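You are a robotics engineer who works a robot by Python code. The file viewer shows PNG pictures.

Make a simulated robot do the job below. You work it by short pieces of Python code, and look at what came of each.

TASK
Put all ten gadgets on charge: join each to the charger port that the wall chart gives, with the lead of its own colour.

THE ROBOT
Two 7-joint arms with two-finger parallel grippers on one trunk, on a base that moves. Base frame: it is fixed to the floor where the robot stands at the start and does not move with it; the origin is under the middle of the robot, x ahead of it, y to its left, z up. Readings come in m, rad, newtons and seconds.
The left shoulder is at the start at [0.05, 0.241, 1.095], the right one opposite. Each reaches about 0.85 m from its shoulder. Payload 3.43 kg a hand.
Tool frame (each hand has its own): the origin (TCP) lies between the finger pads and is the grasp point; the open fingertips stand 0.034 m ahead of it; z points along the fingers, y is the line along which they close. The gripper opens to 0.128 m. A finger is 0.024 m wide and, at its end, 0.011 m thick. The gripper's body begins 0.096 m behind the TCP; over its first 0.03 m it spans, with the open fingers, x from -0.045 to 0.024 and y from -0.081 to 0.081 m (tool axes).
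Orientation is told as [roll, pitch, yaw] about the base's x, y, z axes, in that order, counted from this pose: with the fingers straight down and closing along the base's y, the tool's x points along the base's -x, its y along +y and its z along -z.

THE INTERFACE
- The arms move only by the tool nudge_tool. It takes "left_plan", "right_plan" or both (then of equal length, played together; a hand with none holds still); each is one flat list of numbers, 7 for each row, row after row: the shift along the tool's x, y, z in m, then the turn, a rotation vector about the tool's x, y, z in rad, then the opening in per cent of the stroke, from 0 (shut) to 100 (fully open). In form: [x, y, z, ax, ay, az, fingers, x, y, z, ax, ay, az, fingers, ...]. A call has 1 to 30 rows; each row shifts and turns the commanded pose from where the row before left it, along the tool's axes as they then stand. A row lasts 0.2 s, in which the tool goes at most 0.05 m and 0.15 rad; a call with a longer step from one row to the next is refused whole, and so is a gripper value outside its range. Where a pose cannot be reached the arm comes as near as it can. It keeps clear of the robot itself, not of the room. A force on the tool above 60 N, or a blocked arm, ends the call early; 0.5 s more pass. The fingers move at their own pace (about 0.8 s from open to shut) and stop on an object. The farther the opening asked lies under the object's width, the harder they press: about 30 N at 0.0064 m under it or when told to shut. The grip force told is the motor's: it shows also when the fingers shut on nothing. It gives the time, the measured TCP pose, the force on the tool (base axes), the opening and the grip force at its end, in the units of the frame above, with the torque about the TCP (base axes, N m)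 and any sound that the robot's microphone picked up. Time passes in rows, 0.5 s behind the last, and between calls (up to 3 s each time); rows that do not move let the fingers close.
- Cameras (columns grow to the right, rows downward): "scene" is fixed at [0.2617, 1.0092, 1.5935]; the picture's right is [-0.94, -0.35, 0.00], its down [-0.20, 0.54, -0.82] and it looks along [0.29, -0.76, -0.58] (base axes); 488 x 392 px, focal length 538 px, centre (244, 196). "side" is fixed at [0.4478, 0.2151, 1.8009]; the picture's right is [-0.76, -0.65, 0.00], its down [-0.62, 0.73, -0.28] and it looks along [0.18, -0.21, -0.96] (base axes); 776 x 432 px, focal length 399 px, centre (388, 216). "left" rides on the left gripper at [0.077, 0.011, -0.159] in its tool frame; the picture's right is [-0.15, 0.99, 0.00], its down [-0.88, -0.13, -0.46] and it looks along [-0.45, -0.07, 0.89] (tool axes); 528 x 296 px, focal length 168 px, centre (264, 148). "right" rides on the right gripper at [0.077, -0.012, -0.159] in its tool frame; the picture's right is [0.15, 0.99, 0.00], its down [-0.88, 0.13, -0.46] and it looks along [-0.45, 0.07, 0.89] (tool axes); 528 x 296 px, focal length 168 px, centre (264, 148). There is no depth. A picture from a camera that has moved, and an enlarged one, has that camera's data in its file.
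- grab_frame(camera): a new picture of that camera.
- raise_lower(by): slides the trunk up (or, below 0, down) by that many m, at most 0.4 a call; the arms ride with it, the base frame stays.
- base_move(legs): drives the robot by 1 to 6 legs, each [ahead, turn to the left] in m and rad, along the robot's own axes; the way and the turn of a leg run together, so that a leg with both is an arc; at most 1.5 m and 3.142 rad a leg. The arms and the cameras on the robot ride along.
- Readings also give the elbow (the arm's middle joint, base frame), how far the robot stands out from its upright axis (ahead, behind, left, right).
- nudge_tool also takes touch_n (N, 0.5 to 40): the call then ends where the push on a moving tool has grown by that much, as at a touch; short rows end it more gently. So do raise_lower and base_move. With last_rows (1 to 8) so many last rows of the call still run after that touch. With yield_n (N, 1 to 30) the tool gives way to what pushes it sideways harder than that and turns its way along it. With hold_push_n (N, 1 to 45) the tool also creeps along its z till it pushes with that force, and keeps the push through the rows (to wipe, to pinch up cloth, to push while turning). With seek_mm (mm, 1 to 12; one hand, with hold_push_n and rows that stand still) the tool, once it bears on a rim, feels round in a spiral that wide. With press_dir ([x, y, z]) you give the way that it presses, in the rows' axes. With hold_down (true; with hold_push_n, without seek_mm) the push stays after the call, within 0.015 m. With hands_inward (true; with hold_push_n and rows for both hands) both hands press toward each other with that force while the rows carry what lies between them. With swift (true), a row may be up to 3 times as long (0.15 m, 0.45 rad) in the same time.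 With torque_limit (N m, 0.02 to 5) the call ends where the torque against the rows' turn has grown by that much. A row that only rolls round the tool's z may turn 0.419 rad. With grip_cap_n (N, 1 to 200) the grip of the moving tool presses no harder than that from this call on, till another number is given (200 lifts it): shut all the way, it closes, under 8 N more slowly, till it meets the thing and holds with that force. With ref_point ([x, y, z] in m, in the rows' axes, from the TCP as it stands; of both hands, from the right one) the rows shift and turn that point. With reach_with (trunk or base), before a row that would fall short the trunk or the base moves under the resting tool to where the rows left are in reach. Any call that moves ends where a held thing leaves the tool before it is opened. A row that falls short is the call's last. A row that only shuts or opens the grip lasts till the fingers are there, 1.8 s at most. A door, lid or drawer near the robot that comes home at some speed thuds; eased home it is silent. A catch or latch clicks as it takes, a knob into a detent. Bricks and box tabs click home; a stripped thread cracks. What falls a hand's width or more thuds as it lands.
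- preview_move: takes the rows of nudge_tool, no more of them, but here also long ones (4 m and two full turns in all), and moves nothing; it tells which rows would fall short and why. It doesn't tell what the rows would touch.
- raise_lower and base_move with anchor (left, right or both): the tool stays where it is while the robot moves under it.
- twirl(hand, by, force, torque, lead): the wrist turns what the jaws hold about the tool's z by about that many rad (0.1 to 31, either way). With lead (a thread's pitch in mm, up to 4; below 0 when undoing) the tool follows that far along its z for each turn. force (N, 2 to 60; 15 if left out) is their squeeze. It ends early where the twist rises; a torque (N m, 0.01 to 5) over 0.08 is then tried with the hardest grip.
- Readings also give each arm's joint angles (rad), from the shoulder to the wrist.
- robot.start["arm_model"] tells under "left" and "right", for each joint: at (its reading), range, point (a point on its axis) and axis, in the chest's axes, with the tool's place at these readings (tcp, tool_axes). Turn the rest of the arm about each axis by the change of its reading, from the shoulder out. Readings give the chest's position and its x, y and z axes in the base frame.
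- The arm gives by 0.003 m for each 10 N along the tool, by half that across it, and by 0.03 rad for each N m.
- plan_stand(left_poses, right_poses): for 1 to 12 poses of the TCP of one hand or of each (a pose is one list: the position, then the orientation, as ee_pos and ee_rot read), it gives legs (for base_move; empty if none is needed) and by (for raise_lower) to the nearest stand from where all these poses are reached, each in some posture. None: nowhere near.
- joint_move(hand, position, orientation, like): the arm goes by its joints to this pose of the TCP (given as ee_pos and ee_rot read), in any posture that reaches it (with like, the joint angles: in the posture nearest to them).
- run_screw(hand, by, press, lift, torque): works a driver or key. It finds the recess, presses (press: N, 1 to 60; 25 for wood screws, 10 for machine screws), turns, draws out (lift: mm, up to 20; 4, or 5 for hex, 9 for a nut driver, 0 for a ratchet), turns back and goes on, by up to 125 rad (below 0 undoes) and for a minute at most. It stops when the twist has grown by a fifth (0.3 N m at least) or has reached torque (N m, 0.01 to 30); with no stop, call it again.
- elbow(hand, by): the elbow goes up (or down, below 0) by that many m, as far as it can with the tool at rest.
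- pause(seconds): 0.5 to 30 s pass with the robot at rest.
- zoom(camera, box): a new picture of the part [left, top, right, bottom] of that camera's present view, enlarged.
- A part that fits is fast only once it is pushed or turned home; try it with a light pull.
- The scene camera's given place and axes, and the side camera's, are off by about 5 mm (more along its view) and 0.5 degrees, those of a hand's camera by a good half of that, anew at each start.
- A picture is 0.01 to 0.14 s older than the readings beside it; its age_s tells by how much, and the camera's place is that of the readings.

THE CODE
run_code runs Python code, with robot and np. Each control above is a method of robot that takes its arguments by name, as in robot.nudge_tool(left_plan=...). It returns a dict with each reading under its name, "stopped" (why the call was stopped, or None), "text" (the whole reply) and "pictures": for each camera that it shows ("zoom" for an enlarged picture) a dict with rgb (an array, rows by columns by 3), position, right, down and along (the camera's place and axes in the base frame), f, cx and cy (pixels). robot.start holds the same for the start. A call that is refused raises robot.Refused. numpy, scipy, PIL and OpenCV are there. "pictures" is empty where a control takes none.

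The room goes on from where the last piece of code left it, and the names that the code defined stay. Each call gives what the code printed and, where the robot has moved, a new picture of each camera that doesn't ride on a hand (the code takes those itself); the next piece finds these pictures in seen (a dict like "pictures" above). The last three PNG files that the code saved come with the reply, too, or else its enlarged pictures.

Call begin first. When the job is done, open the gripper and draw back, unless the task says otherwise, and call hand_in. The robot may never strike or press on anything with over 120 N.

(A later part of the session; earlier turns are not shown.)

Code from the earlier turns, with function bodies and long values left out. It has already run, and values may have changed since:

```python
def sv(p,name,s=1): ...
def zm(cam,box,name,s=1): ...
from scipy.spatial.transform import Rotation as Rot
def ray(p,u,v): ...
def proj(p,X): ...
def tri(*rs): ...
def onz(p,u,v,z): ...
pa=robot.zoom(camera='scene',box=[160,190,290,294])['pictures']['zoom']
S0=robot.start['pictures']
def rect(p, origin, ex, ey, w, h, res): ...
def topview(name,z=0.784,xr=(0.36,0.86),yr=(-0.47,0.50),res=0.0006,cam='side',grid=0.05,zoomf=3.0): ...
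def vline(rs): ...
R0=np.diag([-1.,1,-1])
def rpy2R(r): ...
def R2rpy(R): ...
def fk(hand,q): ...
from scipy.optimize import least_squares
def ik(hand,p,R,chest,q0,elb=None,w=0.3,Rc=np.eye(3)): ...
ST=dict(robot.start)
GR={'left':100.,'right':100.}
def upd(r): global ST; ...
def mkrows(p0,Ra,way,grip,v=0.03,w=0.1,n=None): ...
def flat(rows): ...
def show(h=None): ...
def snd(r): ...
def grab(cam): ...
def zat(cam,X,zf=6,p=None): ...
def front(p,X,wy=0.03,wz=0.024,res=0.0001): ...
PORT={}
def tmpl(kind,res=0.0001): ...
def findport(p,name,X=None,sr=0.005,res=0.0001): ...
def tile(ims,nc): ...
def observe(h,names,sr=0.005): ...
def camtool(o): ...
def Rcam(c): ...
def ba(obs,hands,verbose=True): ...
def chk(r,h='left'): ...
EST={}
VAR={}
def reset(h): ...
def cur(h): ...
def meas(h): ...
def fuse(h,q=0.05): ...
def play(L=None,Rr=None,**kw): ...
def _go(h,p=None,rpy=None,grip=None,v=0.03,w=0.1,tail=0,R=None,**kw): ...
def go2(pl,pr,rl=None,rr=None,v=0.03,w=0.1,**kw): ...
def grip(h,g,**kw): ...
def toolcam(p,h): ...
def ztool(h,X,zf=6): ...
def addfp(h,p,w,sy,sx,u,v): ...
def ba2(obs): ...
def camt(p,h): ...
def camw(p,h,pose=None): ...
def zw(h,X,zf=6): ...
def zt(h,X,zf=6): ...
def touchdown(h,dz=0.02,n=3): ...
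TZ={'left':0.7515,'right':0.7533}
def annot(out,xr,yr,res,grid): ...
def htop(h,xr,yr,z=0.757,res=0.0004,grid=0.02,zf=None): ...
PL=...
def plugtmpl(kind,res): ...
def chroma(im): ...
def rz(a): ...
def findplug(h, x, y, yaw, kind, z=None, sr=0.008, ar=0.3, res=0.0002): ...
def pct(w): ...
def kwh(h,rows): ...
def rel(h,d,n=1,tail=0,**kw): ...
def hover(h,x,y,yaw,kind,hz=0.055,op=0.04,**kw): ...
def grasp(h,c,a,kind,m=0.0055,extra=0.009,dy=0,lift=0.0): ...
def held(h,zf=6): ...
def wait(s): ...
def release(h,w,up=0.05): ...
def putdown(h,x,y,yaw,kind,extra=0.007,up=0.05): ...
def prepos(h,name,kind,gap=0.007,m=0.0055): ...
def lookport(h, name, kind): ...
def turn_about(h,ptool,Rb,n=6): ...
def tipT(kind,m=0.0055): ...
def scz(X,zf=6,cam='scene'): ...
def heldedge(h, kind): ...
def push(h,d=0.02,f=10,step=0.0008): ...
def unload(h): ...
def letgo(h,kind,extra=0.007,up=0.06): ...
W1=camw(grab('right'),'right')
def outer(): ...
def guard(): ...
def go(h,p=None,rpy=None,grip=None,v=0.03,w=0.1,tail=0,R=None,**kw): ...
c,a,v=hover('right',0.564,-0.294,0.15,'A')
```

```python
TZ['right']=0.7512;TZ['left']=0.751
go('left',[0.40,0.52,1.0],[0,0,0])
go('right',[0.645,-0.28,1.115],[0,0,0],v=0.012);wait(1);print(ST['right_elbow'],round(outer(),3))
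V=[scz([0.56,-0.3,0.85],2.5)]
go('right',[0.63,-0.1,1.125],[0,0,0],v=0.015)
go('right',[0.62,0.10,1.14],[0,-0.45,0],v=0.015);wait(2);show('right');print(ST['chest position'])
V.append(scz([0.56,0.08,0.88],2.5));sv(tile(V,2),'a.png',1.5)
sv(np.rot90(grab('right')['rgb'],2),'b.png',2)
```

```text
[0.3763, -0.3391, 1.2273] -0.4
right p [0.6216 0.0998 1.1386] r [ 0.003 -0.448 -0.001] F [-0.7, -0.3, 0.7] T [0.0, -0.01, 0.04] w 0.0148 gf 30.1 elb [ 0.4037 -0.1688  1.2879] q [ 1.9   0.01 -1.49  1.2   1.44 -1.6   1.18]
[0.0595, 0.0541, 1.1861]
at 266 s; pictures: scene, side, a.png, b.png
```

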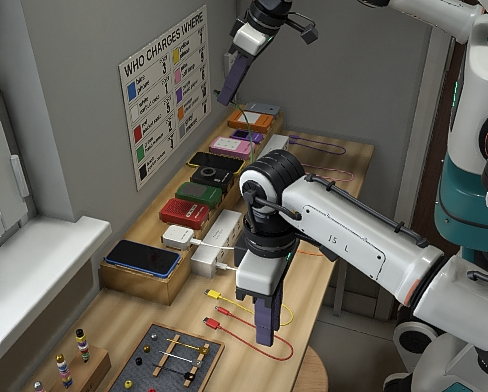

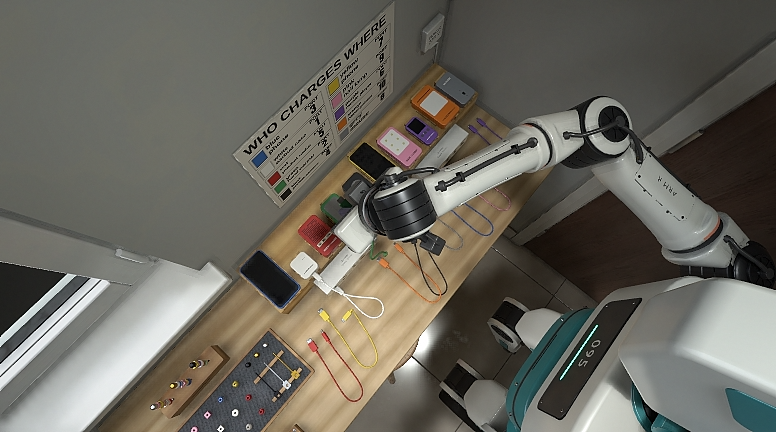

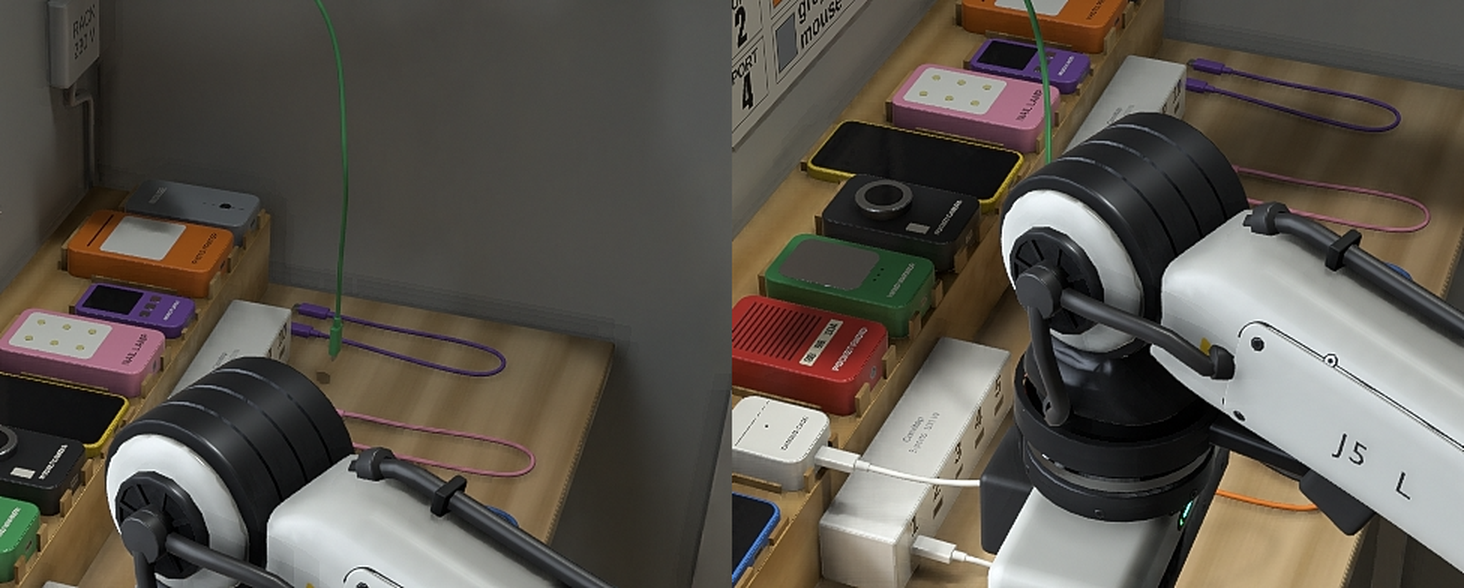

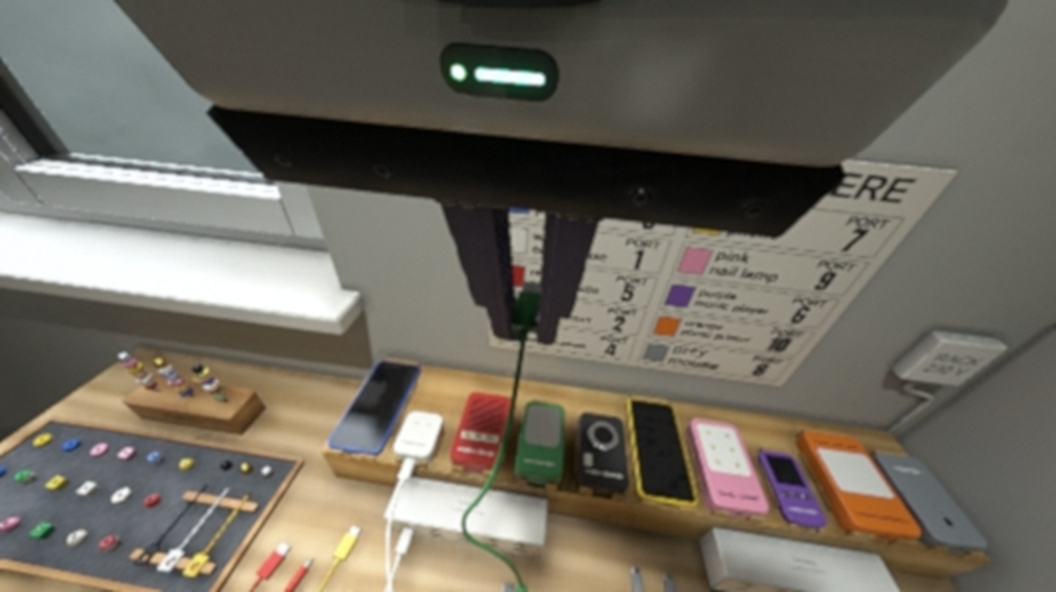

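```python
def parkL(): go('left',[0.33,0.24,1.08],[0,-0.15,0])
go('left',[0.36,0.36,1.04],[0,-0.15,0]);parkL();show('left')
pl=zw('left',[0.57,0.09,0.82],4);sv(pl,'a.png',2)
psc=zat('scene',[0.57,0.09,0.84],4,S0['scene']);sv(psc,'b.png',2)
psd=zat('side',[0.57,0.09,0.82],6,S0['side']);sv(psd,'c.png',1.5)
```

```text
left p [0.331  0.2387 1.0809] r [ 0.003 -0.147 -0.001] F [0.9, -0.3, -0.1] T [-0.01, 0.0, 0.01] w 0.0187 gf 0.0 elb [0.2965 0.5368 1.2549] q [ 1.91  0.94 -1.3   2.49  1.99 -1.74  1.61]
at 270 s; pictures: scene, side, a.png, b.png, c.png
```

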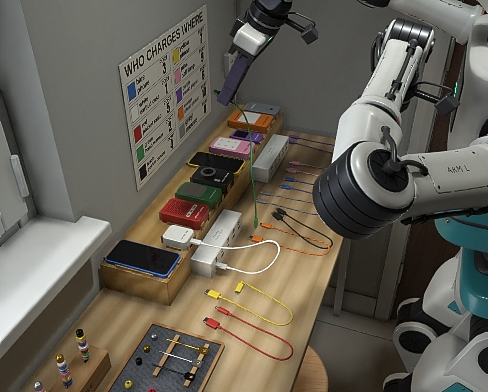

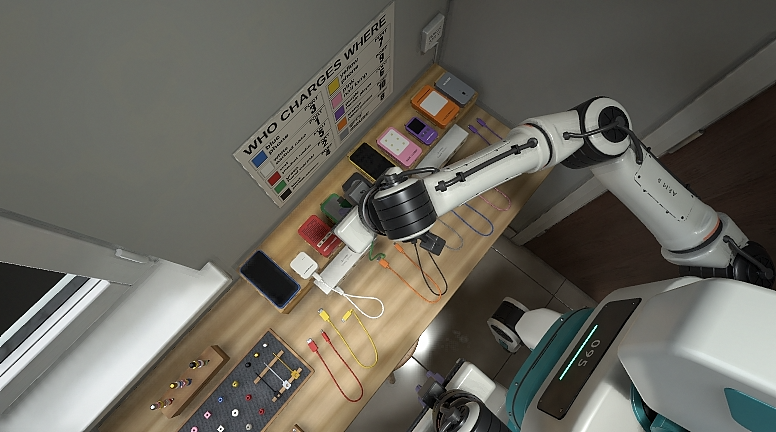

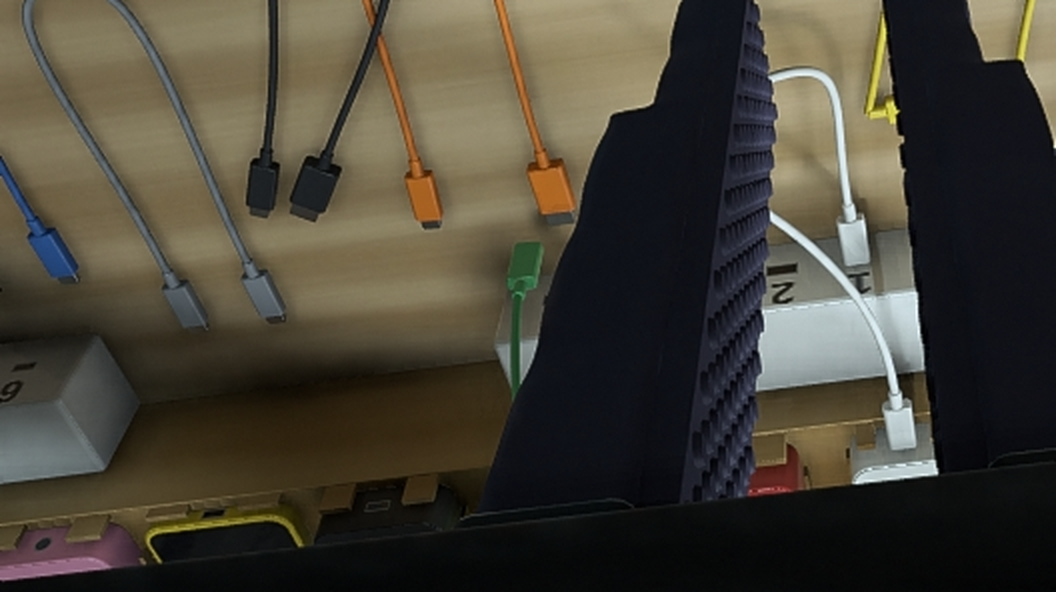

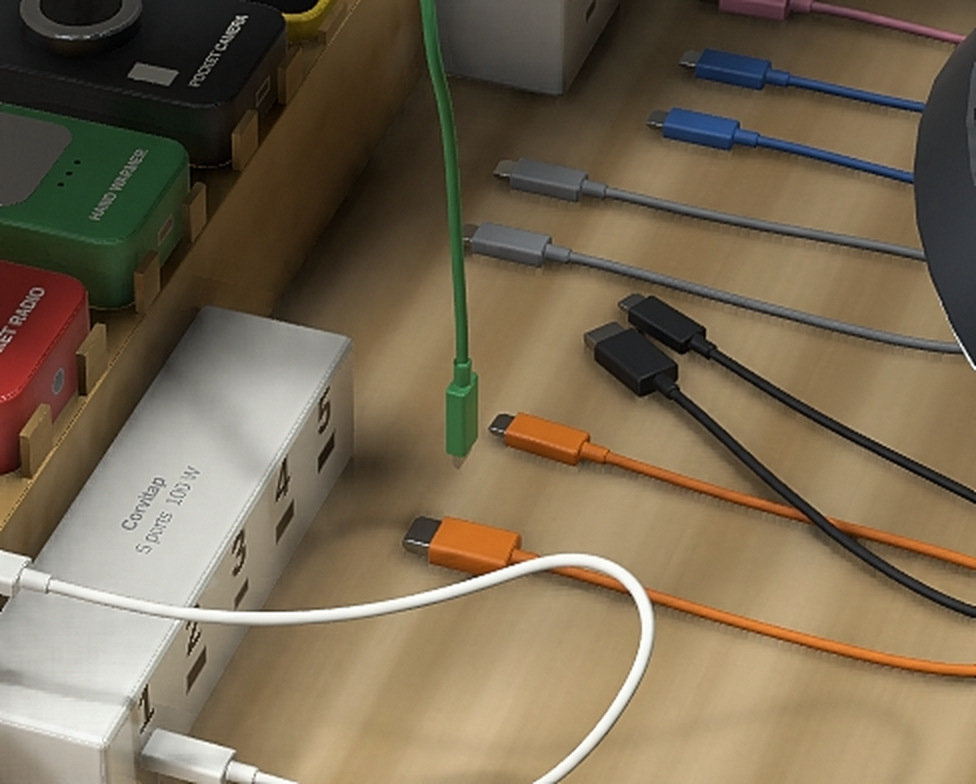

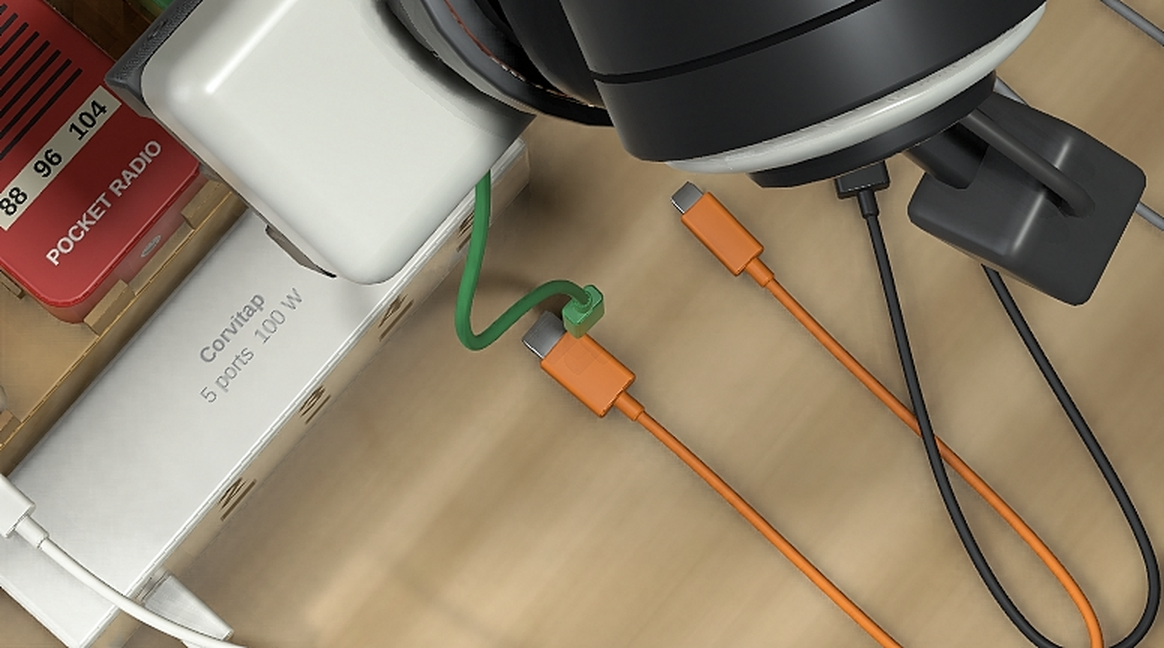

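```python
def dcam(p,u,v):
    d=np.array([(u-p['cx'])/p['f'],(v-p['cy'])/p['f'],1]);return d/np.linalg.norm(d)
def fitcam(cam,obs):
    Rc=Rcam(S0[cam]);pc=np.array(S0[cam]['position'])
    def res(x):
        R=Rot.from_rotvec(x[3:]).as_matrix()@Rc
        return np.concatenate([np.cross(np.array(X)-pc-x[:3],R@d)/0.0006 for X,d in obs]+[x[:3]/0.012,x[3:]/0.012])
    s=least_squares(res,np.zeros(6),x_scale=0.001);print(cam,s.x,np.sqrt((s.fun[:-6]**2).mean())*0.6)
    return pc+s.x[:3],Rot.from_rotvec(s.x[3:]).as_matrix()@Rc
pb=robot.zoom(camera='scene',box=[210,100,340,204])['pictures']['zoom']
ob=[(PORT[n],dcam(psc,u/2,v/2)) for n,u,v in [('P2',196,672),('P3',241,595),('P4',285,522),('P5',326,453),('red',57,381),('green',166,234),('black',263,95)]]
ob+=[(PORT[n],dcam(pb,u/2,v/2)) for n,u,v in [('P6',464,545),('P7',494,493),('P8',521,448),('P9',547,405),('P10',573,362),('pink',317,391),('orange',453,192),('grey',514,108),('purple',389,300),('yellow',243,512)]]
ob+=[(PORT[n],dcam(pa,u/2,v/2)) for n,u,v in [('P1',426,563),('white',231,385),('blue',112,580)]]
FC={'scene':fitcam('scene',ob)}
def t0(i,j):
    uv=proj(S0['side'],[0.86-j*0.0006,0.5-i*0.0006,0.784]);return dcam(S0['side'],*uv)
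ob=[(X,t0(i,j)) for X,i,j in [((0.564,0.2418,0.759),432,492),((0.585,0.1614,0.757),565,459),((0.5755,0.0935,0.759),677,473),((0.5756,-0.2931,0.759),1302,472),((0.567,0.3237,0.758),298,490),((0.627,-0.4055,0.757),1487,388),((0.396,0.045,0.753),751,768),((0.4527,-0.375,0.755),1436,675),(PORT['red'],586,293),(PORT['white'],449,295)]]
FC['side']=fitcam('side',ob)
def camf(p,cam):
    q=dict(p);q['position']=FC[cam][0];q['right'],q['down'],q['along']=FC[cam][1].T;return q
for k in FC: S0[k]=camf(S0[k],k)
def zf_(cam,X,zf=6): return camf(zat(cam,X,zf,S0[cam]),cam)
def scz(X,zf=6,cam='scene'): return zf_(cam,X,zf)['rgb']
print(tri(ray(camf(psc,'scene'),461/2,365/2),ray(pl,519/2,295/2),ray(camf(psd,'side'),583/1.5,298/1.5)),cur('right')[0])
print(tri(ray(camf(psc,'scene'),458/2,466/2),ray(pl,528/2,238/2)))
```

```text
scene [-0.01    0.0043 -0.0018  0.015  -0.0005 -0.0031] 0.3903671603671607
side [ 0.0018  0.0052 -0.0046 -0.004   0.004  -0.0021] 0.6511165105664932
(array([0.5723, 0.0852, 0.8159]), [0.00020888512508736708, 0.0002825252985129179, 0.00022400427767631654]) [0.6205 0.0999 1.1395]
(array([0.5747, 0.0816, 0.7749]), [0.0006155035115293762, 0.0006155035115295636])
at 270 s; pictures: 543_zoom.png
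```

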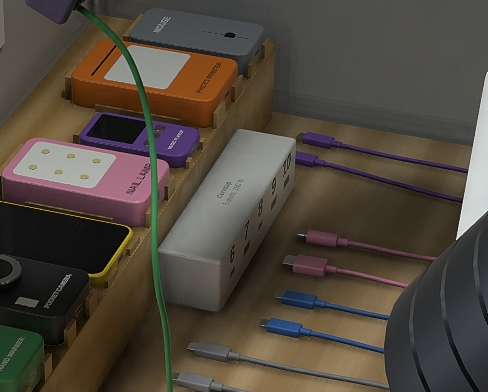

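```python
def path(h,pts,v=0.012,w=0.1,tail=0):
    p0,Ra=cur(h);rows=mkrows(p0,Ra,[(p,rpy2R(r)) for p,r in pts],GR[h],v,w)+[[0]*6+[GR[h]]]*tail
    for i in range(0,len(rows),30):
        r=play(**kwh(h,rows[i:i+30]))
        if r['stopped']: print('STOPPED',r['stopped']);break
go('right',[0.640,0.152,1.135],[0,-0.45,0],v=0.008);wait(2)
V=[scz([0.56,0.13,0.80],4)]
path('right',[([0.638,0.152,1.118],[0,-0.45,0]),([0.60,0.158,1.085],[0,-0.45,0]),([0.555,0.163,1.07],[0,-0.45,0])],v=0.012);wait(0.5)
V.append(scz([0.56,0.13,0.80],4));sv(tile(V,2),'a.png',1.5)
sv(scz([0.55,0.13,0.76],5,'side'),'b.png',1.5)
```

```text
at 277 s; pictures: scene, side, a.png, b.png
```

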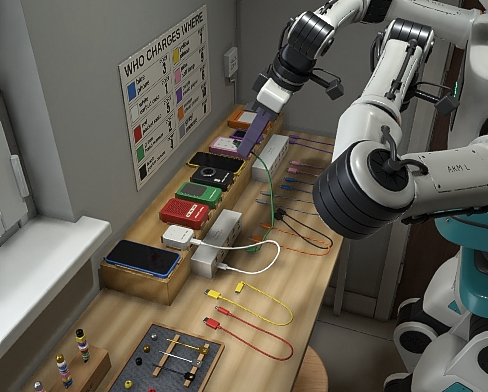

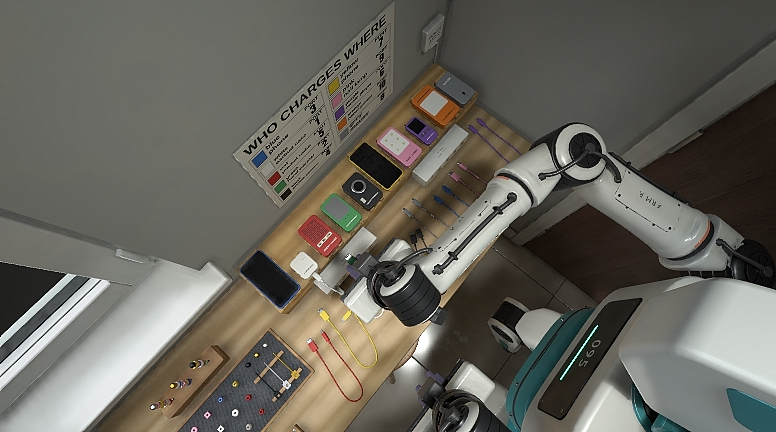

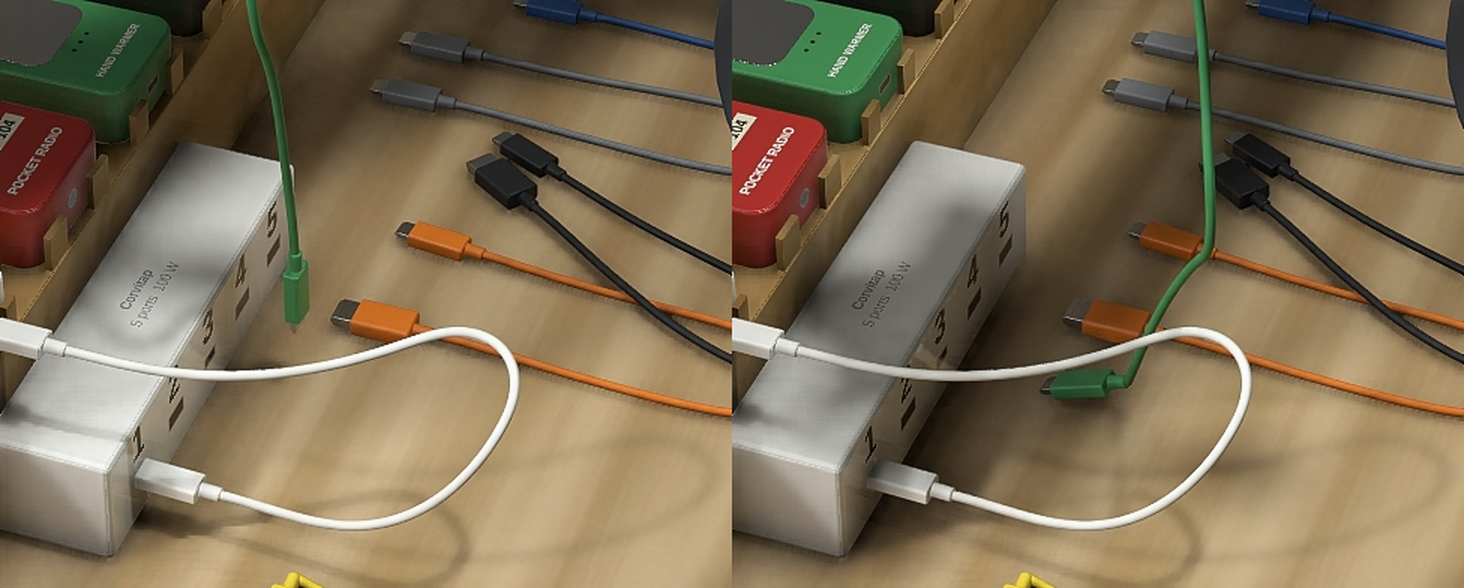

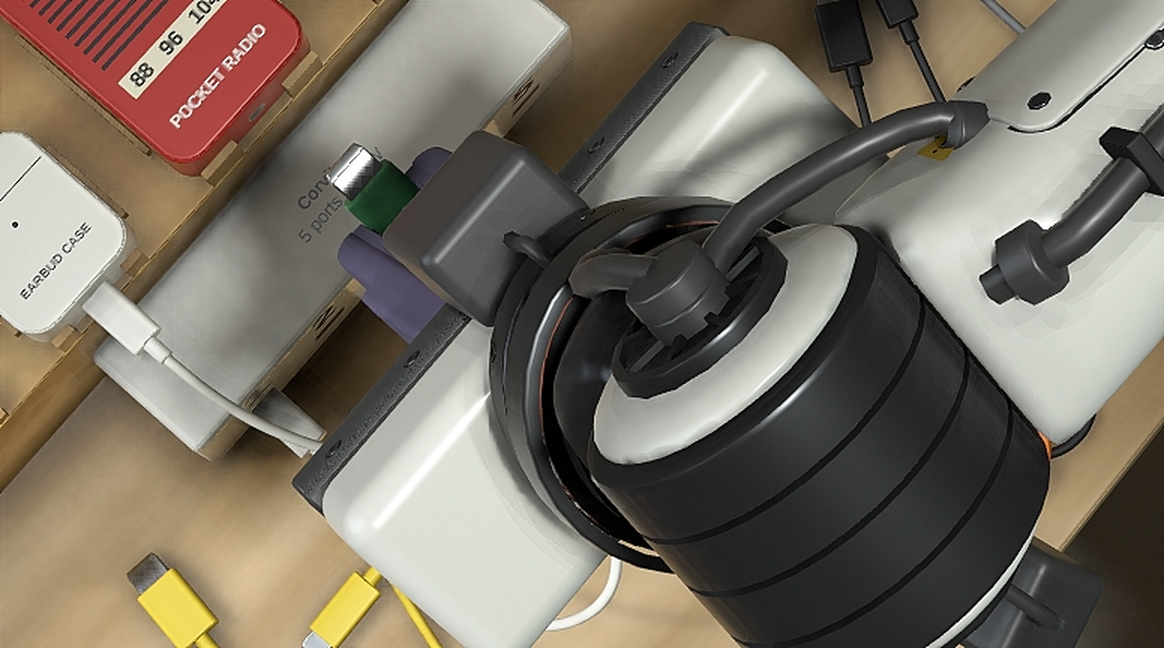

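```python
path('right',[([0.545,0.163,1.0],[0,-0.25,0]),([0.54,0.163,0.93],[0,-0.1,0])],v=0.012)
V=[scz([0.53,0.13,0.80],3.5)]
path('right',[([0.54,0.163,0.87],[0,0,0.05])],v=0.012);wait(0.5);show('right')
V.append(scz([0.53,0.13,0.80],3.5));sv(tile(V,2),'a.png',1.5)
sv(htop('right',(0.40,0.64),(0.02,0.26),res=0.0003),'b.png')
pl=zw('left',[0.52,0.15,0.78],3.5);sv(np.rot90(pl['rgb'],2),'c.png',2)
```

```text
right p [0.5389 0.1639 0.8701] r [-0.001 -0.004  0.054] F [1.0, 0.3, 0.1] T [0.01, 0.02, 0.01] w 0.0148 gf 30.1 elb [ 0.4048 -0.1037  1.1424] q [ 1.43 -0.21 -1.66  0.96  1.48 -1.44  1.12]
at 281 s; pictures: scene, side, a.png, b.png, c.png
```

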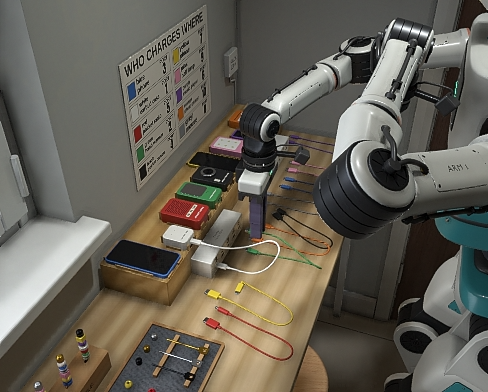

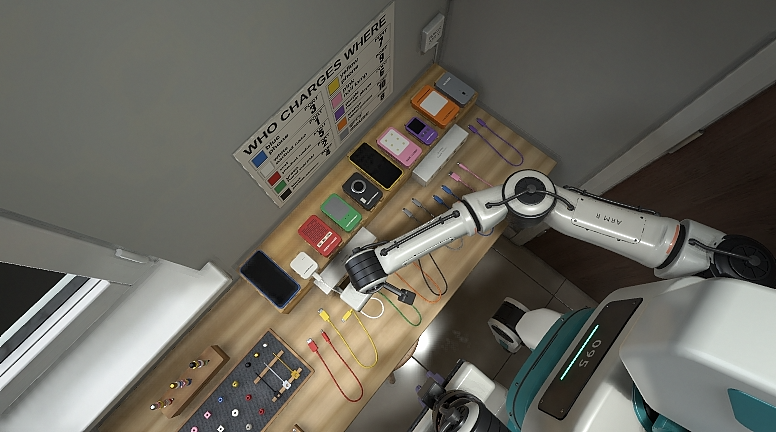

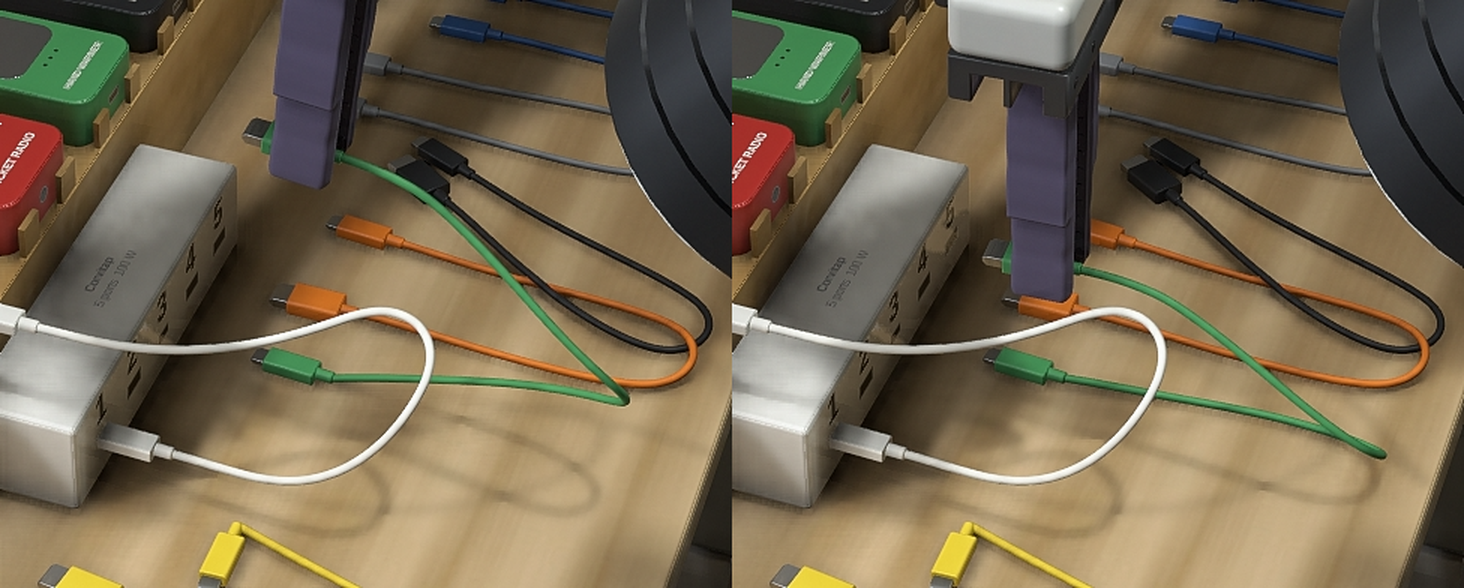

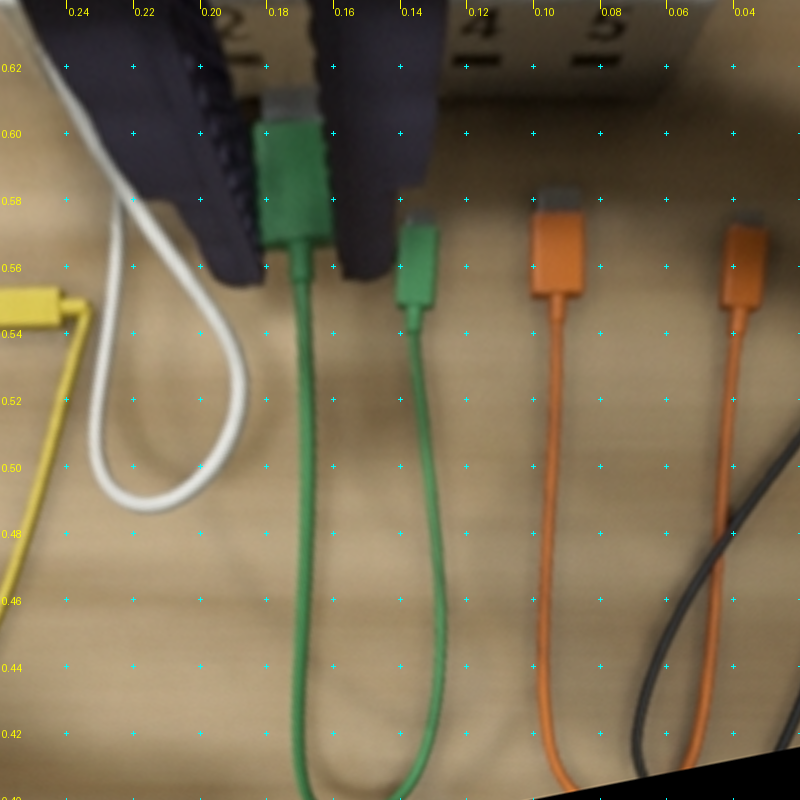

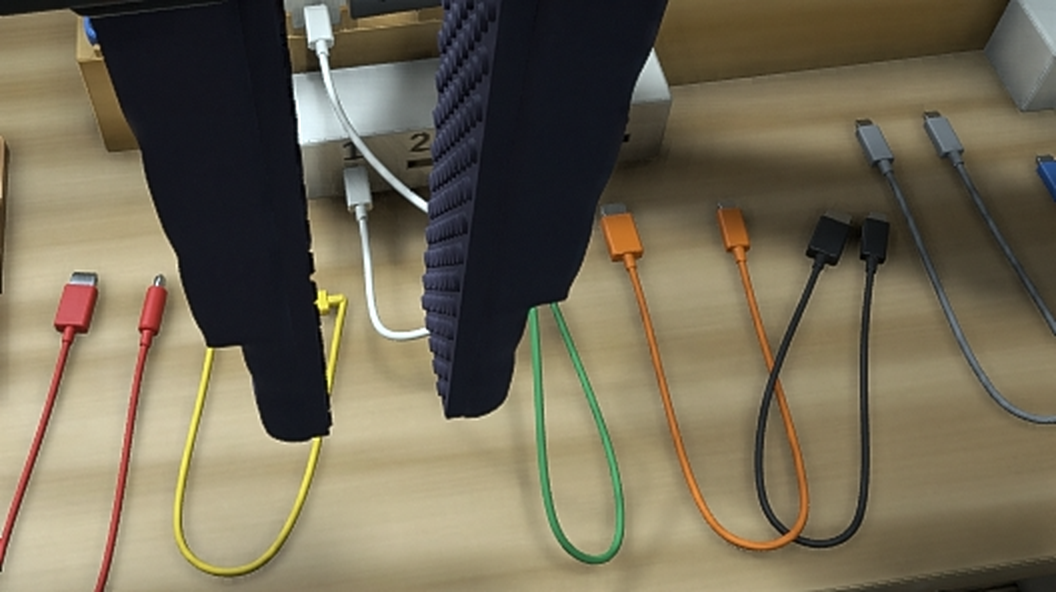

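```python
p,R=cur('right')
print(robot.preview_move(right_plan=flat(mkrows(p,R,[([0.572,0.168,0.85],R0),([0.572,0.168,0.785],R0)],0)))['text'])
r=go('right',[0.572,0.168,0.85],[0,0,0.03],v=0.01);show('right');print(ST['chest position'])
if not r['stopped']:
    putdown('right',0.572,0.168,0.03,'A',extra=0.006,up=0.09);show('right');print(ST['chest position'])
    go('right',[0.54,0.03,0.88],[0,0,0],grip=60)
    sv(htop('right',(0.40,0.64),(-0.10,0.22),res=0.0003),'b.png')
```

```text
right hand would fall short: row 2, 3, 4, 5 (row 2: the arm would meet the robot's body; short by 0.006 m and 0.0 rad; the last pose is in reach with the trunk moved by -0.1 m; with reach_with the robot looks for a place from which the rows are in reach)
right p [0.5679 0.1688 0.8527] r [0.    0.    0.033] F [-0.6, -0.3, -1.3] T [-0.02, -0.01, 0.02] w 0.0148 gf 30.4 elb [ 0.3911 -0.0727  1.1349] q [ 1.39 -0.31 -1.65  0.69  1.48 -1.42  0.98]
[0.0598, 0.054, 1.1886]
  est off right [-0.0043  0.0001  0.0465] [-0.    -0.    -0.003]
  est off right [-0.0044  0.0002  0.0584] [ 0.001 -0.001 -0.007]
  est off right [-0.     -0.0015  0.0271] [ 0.0003 -0.0003 -0.0021]
putdown dz 0.065 False
  est off right [-0.0026  0.      0.0064] [ 0.0001 -0.0011 -0.0006]
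right p [0.5667 0.1682 0.9389] r [-0.001 -0.001  0.037] F [0.8, -1.2, 0.5] T [0.07, 0.02, 0.0] w 0.0217 gf 0.2 elb [ 0.3987 -0.0851  1.1743] q [ 1.53 -0.27 -1.54  0.78  1.51 -1.57  1.02]
[0.0599, 0.054, 1.1886]
at 292 s; pictures: scene, side, b.png
```

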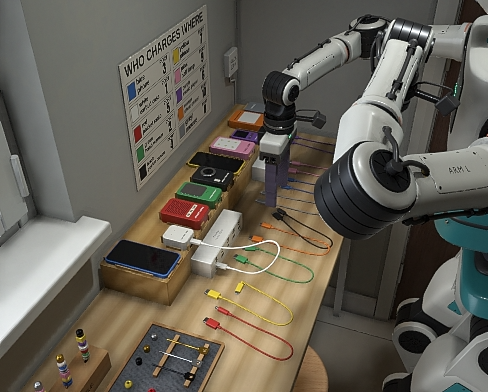

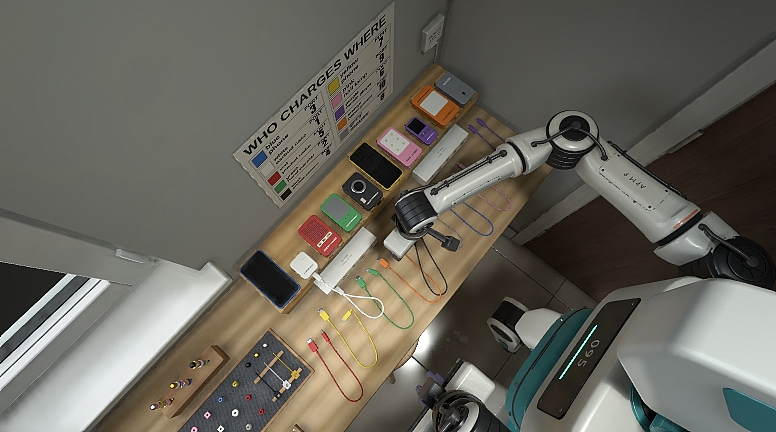

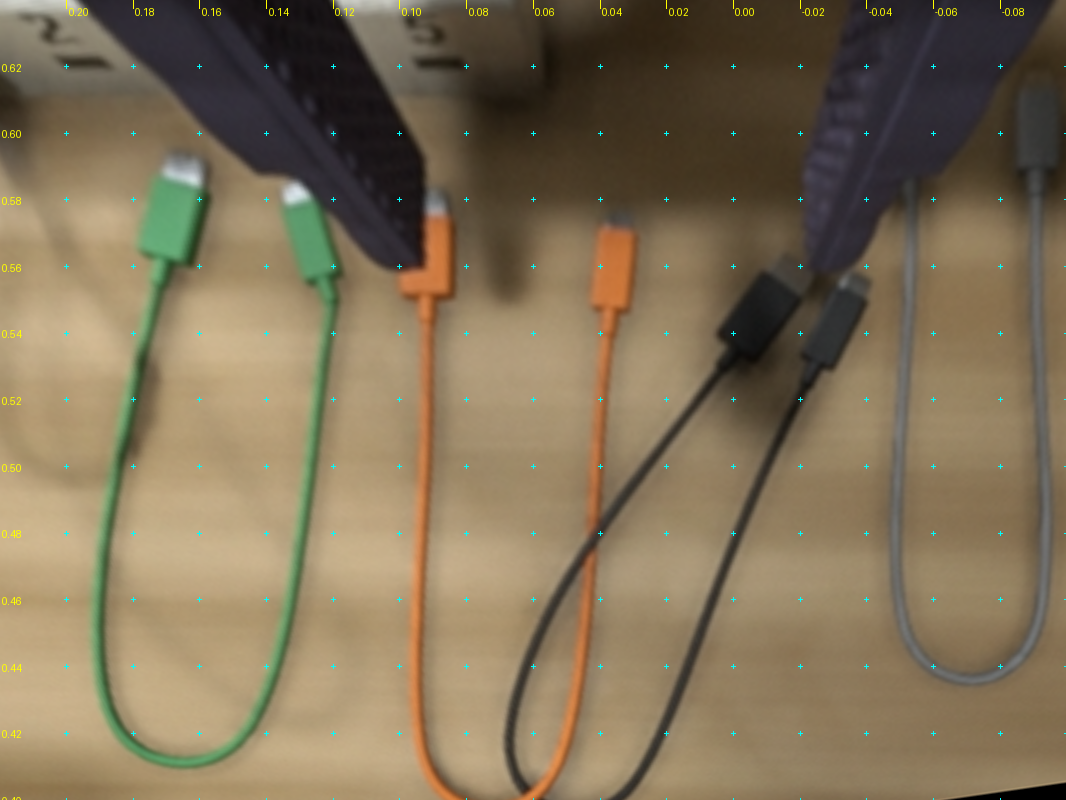

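```python
class Short(Exception): pass
_play=play
def play(L=None,Rr=None,**kw):
    r=_play(L,Rr,**kw)
    if 'out of reach' in r['text'] or 'fell short' in r['text'] or 'fall short' in r['text']:
        snd(r)
        for h in('left','right'):reset(h)
        raise Short()
    if r['stopped'] and 'touch_n' not in kw and 'hold_push_n' not in kw:
        snd(r);raise Short()
    for ln in r['text'].split('\n'):
        if ln.startswith('heard'):print('  ',ln)
    return r
def putdown(h,x,y,yaw,kind,extra=0.007,up=0.05,W=None):
    zt_=TZ[h]+0.034
    go(h,[x,y,zt_+0.02],[0,0,yaw],v=0.015)
    go(h,[x,y,zt_+0.008],[0,0,yaw],v=0.012)
    r=rel(h,[0,0,-0.014],14,touch_n=2.5);dz=ST[h+'_ee_pos'][2]-zt_;print('putdown dz',round(dz,4),bool(r['stopped']))
    if dz>0.004: raise Short()
    rel(h,[0,0,0.0007])
    release(h,(W or PL[kind]['W'])+extra,up)
def grasp(h,c,a,kind,m=0.0055,extra=0.009,dy=0,W=None,maxdz=0.003):
    t=np.array([c[0],c[1],0])+rz(a)@[-(0.012+m),dy,0];zt_=TZ[h]+0.034
    go(h,[t[0],t[1],zt_+0.025],[0,0,a],grip=pct((W or PL[kind]['W'])+extra),tail=2)
    go(h,[t[0],t[1],zt_+0.011],[0,0,a],v=0.015)
    p0,R0_=cur(h)
    r=rel(h,[0,0,-0.018],18,touch_n=2.5)
    zc=ST[h+'_ee_pos'][2]-zt_
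    if not r['stopped'] or zc>maxdz: print('odd touch',zc,r['stopped'])
    if zc>maxdz: return False
    if r['stopped']:
        EST[h]=(np.array([p0[0],p0[1],EST[h][0][2]]),R0_);VAR[h]=0.4
    rel(h,[0,0,0.0006])
    grip(h,0);print('grasp: touch dz %.4f width %.4f force %s'%(zc,ST[h+'_gripper_width'],ST[h+'_grip_force']),ST[h+'_force'])
    return True
c,a,v=hover('right',0.547,-0.008,-0.65,'A',op=0.06);sv(v,'a.png',1.5)
sv(htop('right',(0.47,0.60),(-0.07,0.07),res=0.0002,grid=0.01),'b.png');show('right')
```

```text
plug [ 0.5558 -0.0156] -0.63 1.05
right p [ 0.5465 -0.0076  0.8399] r [ 0.002  0.002 -0.647] F [0.3, 0.0, 0.6] T [0.01, 0.0, 0.02] w 0.0606 gf 0.0 elb [ 0.403  -0.2673  1.1226] q [ 1.37  0.33 -1.63  1.44  1.4  -1.42  1.78]
at 295 s; pictures: scene, side, a.png, b.png
```

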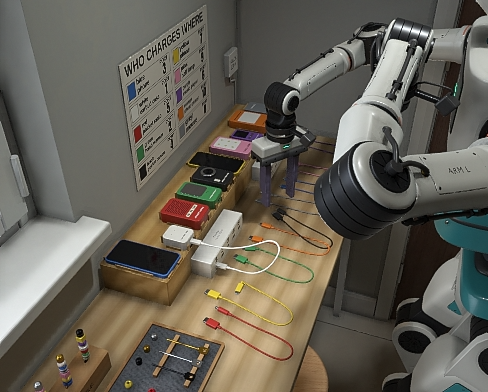

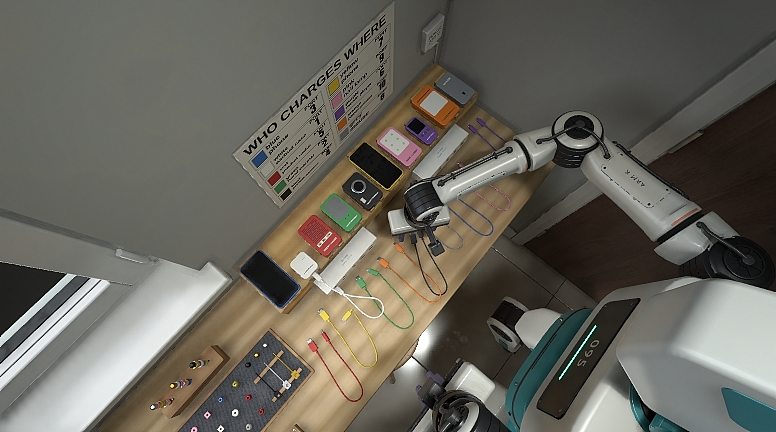

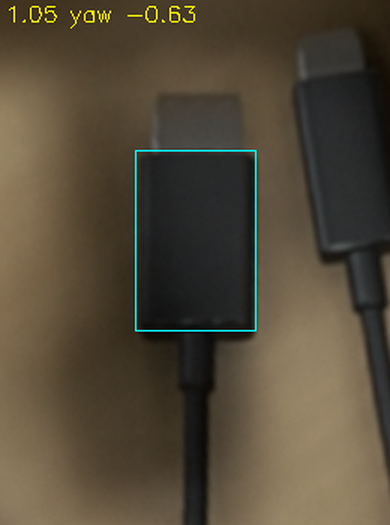

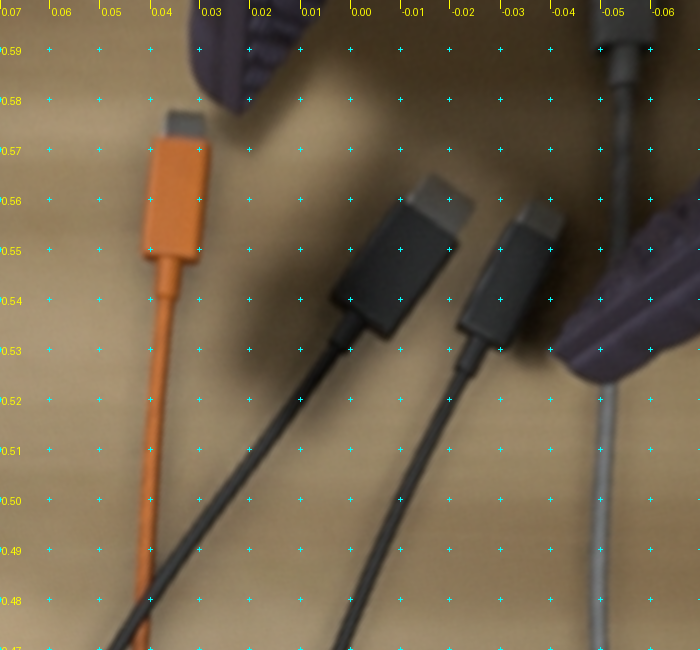

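```python
ok=grasp('right',c,a,'A',m=0.0255,extra=0.008,W=0.0045)
if ok:
    h1=held('right',5);rel('right',[0,0,0.025],4,tail=2);h2=held('right',5)
    sv(np.hstack([h1,h2]),'a.png');sv(scz([0.52,0.02,0.77],6),'b.png',2)
```

```text
grasp: touch dz -0.0028 width 0.0042 force 30.0 [0.4, 0.6, 0.1]
at 303 s; pictures: scene, side, a.png, b.png
```

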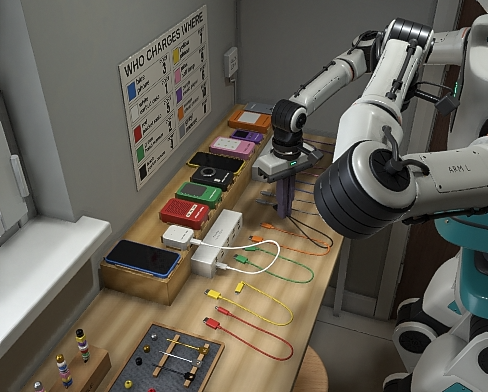

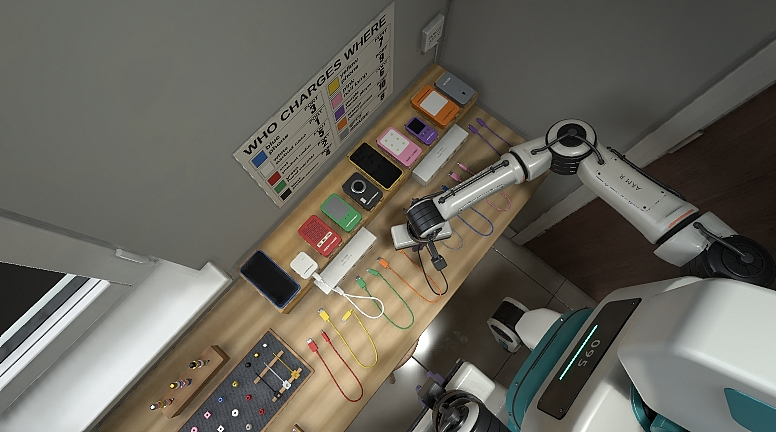

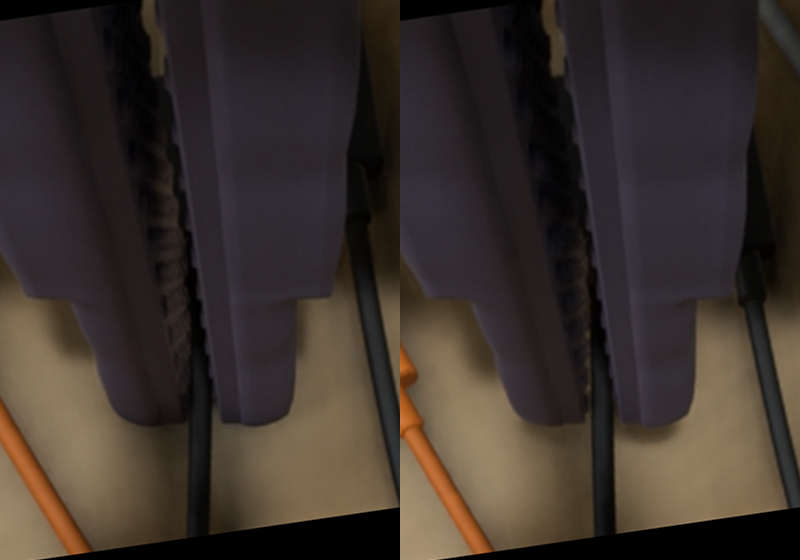

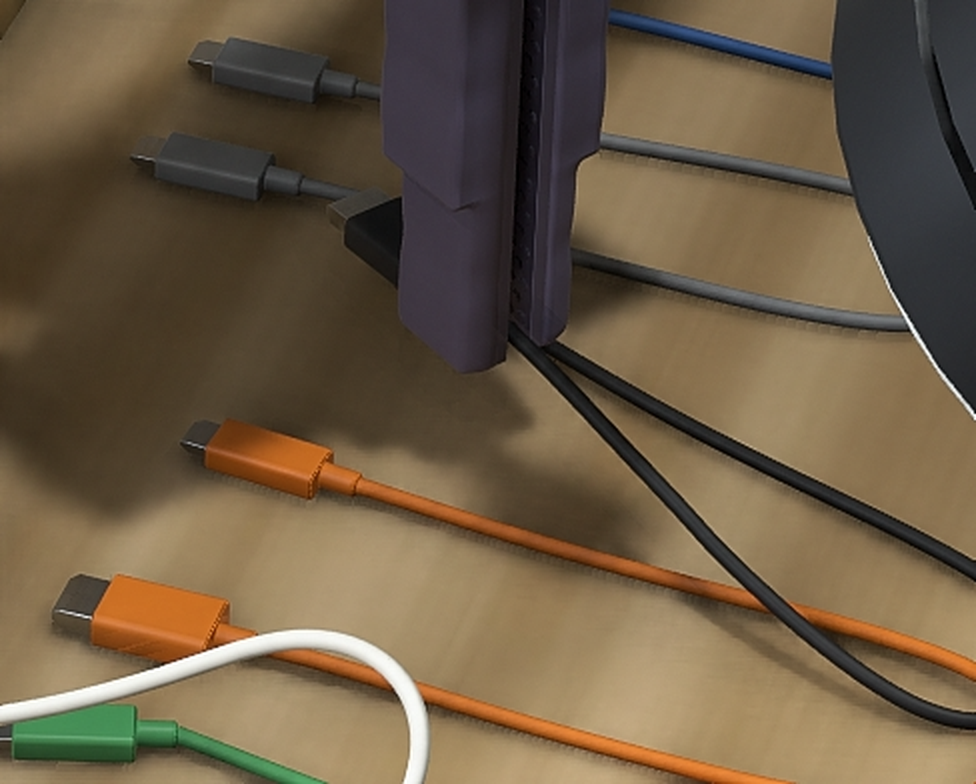

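```python
go('right',[0.502,0.066,0.808],[0,0,-0.2],v=0.008,w=0.05,tail=2)
sv(htop('right',(0.38,0.60),(-0.07,0.14),res=0.00025,grid=0.02),'b.png');sv(scz([0.49,0.05,0.77],5),'a.png',2)
```

```text
at 306 s; pictures: scene, side, b.png, a.png
```

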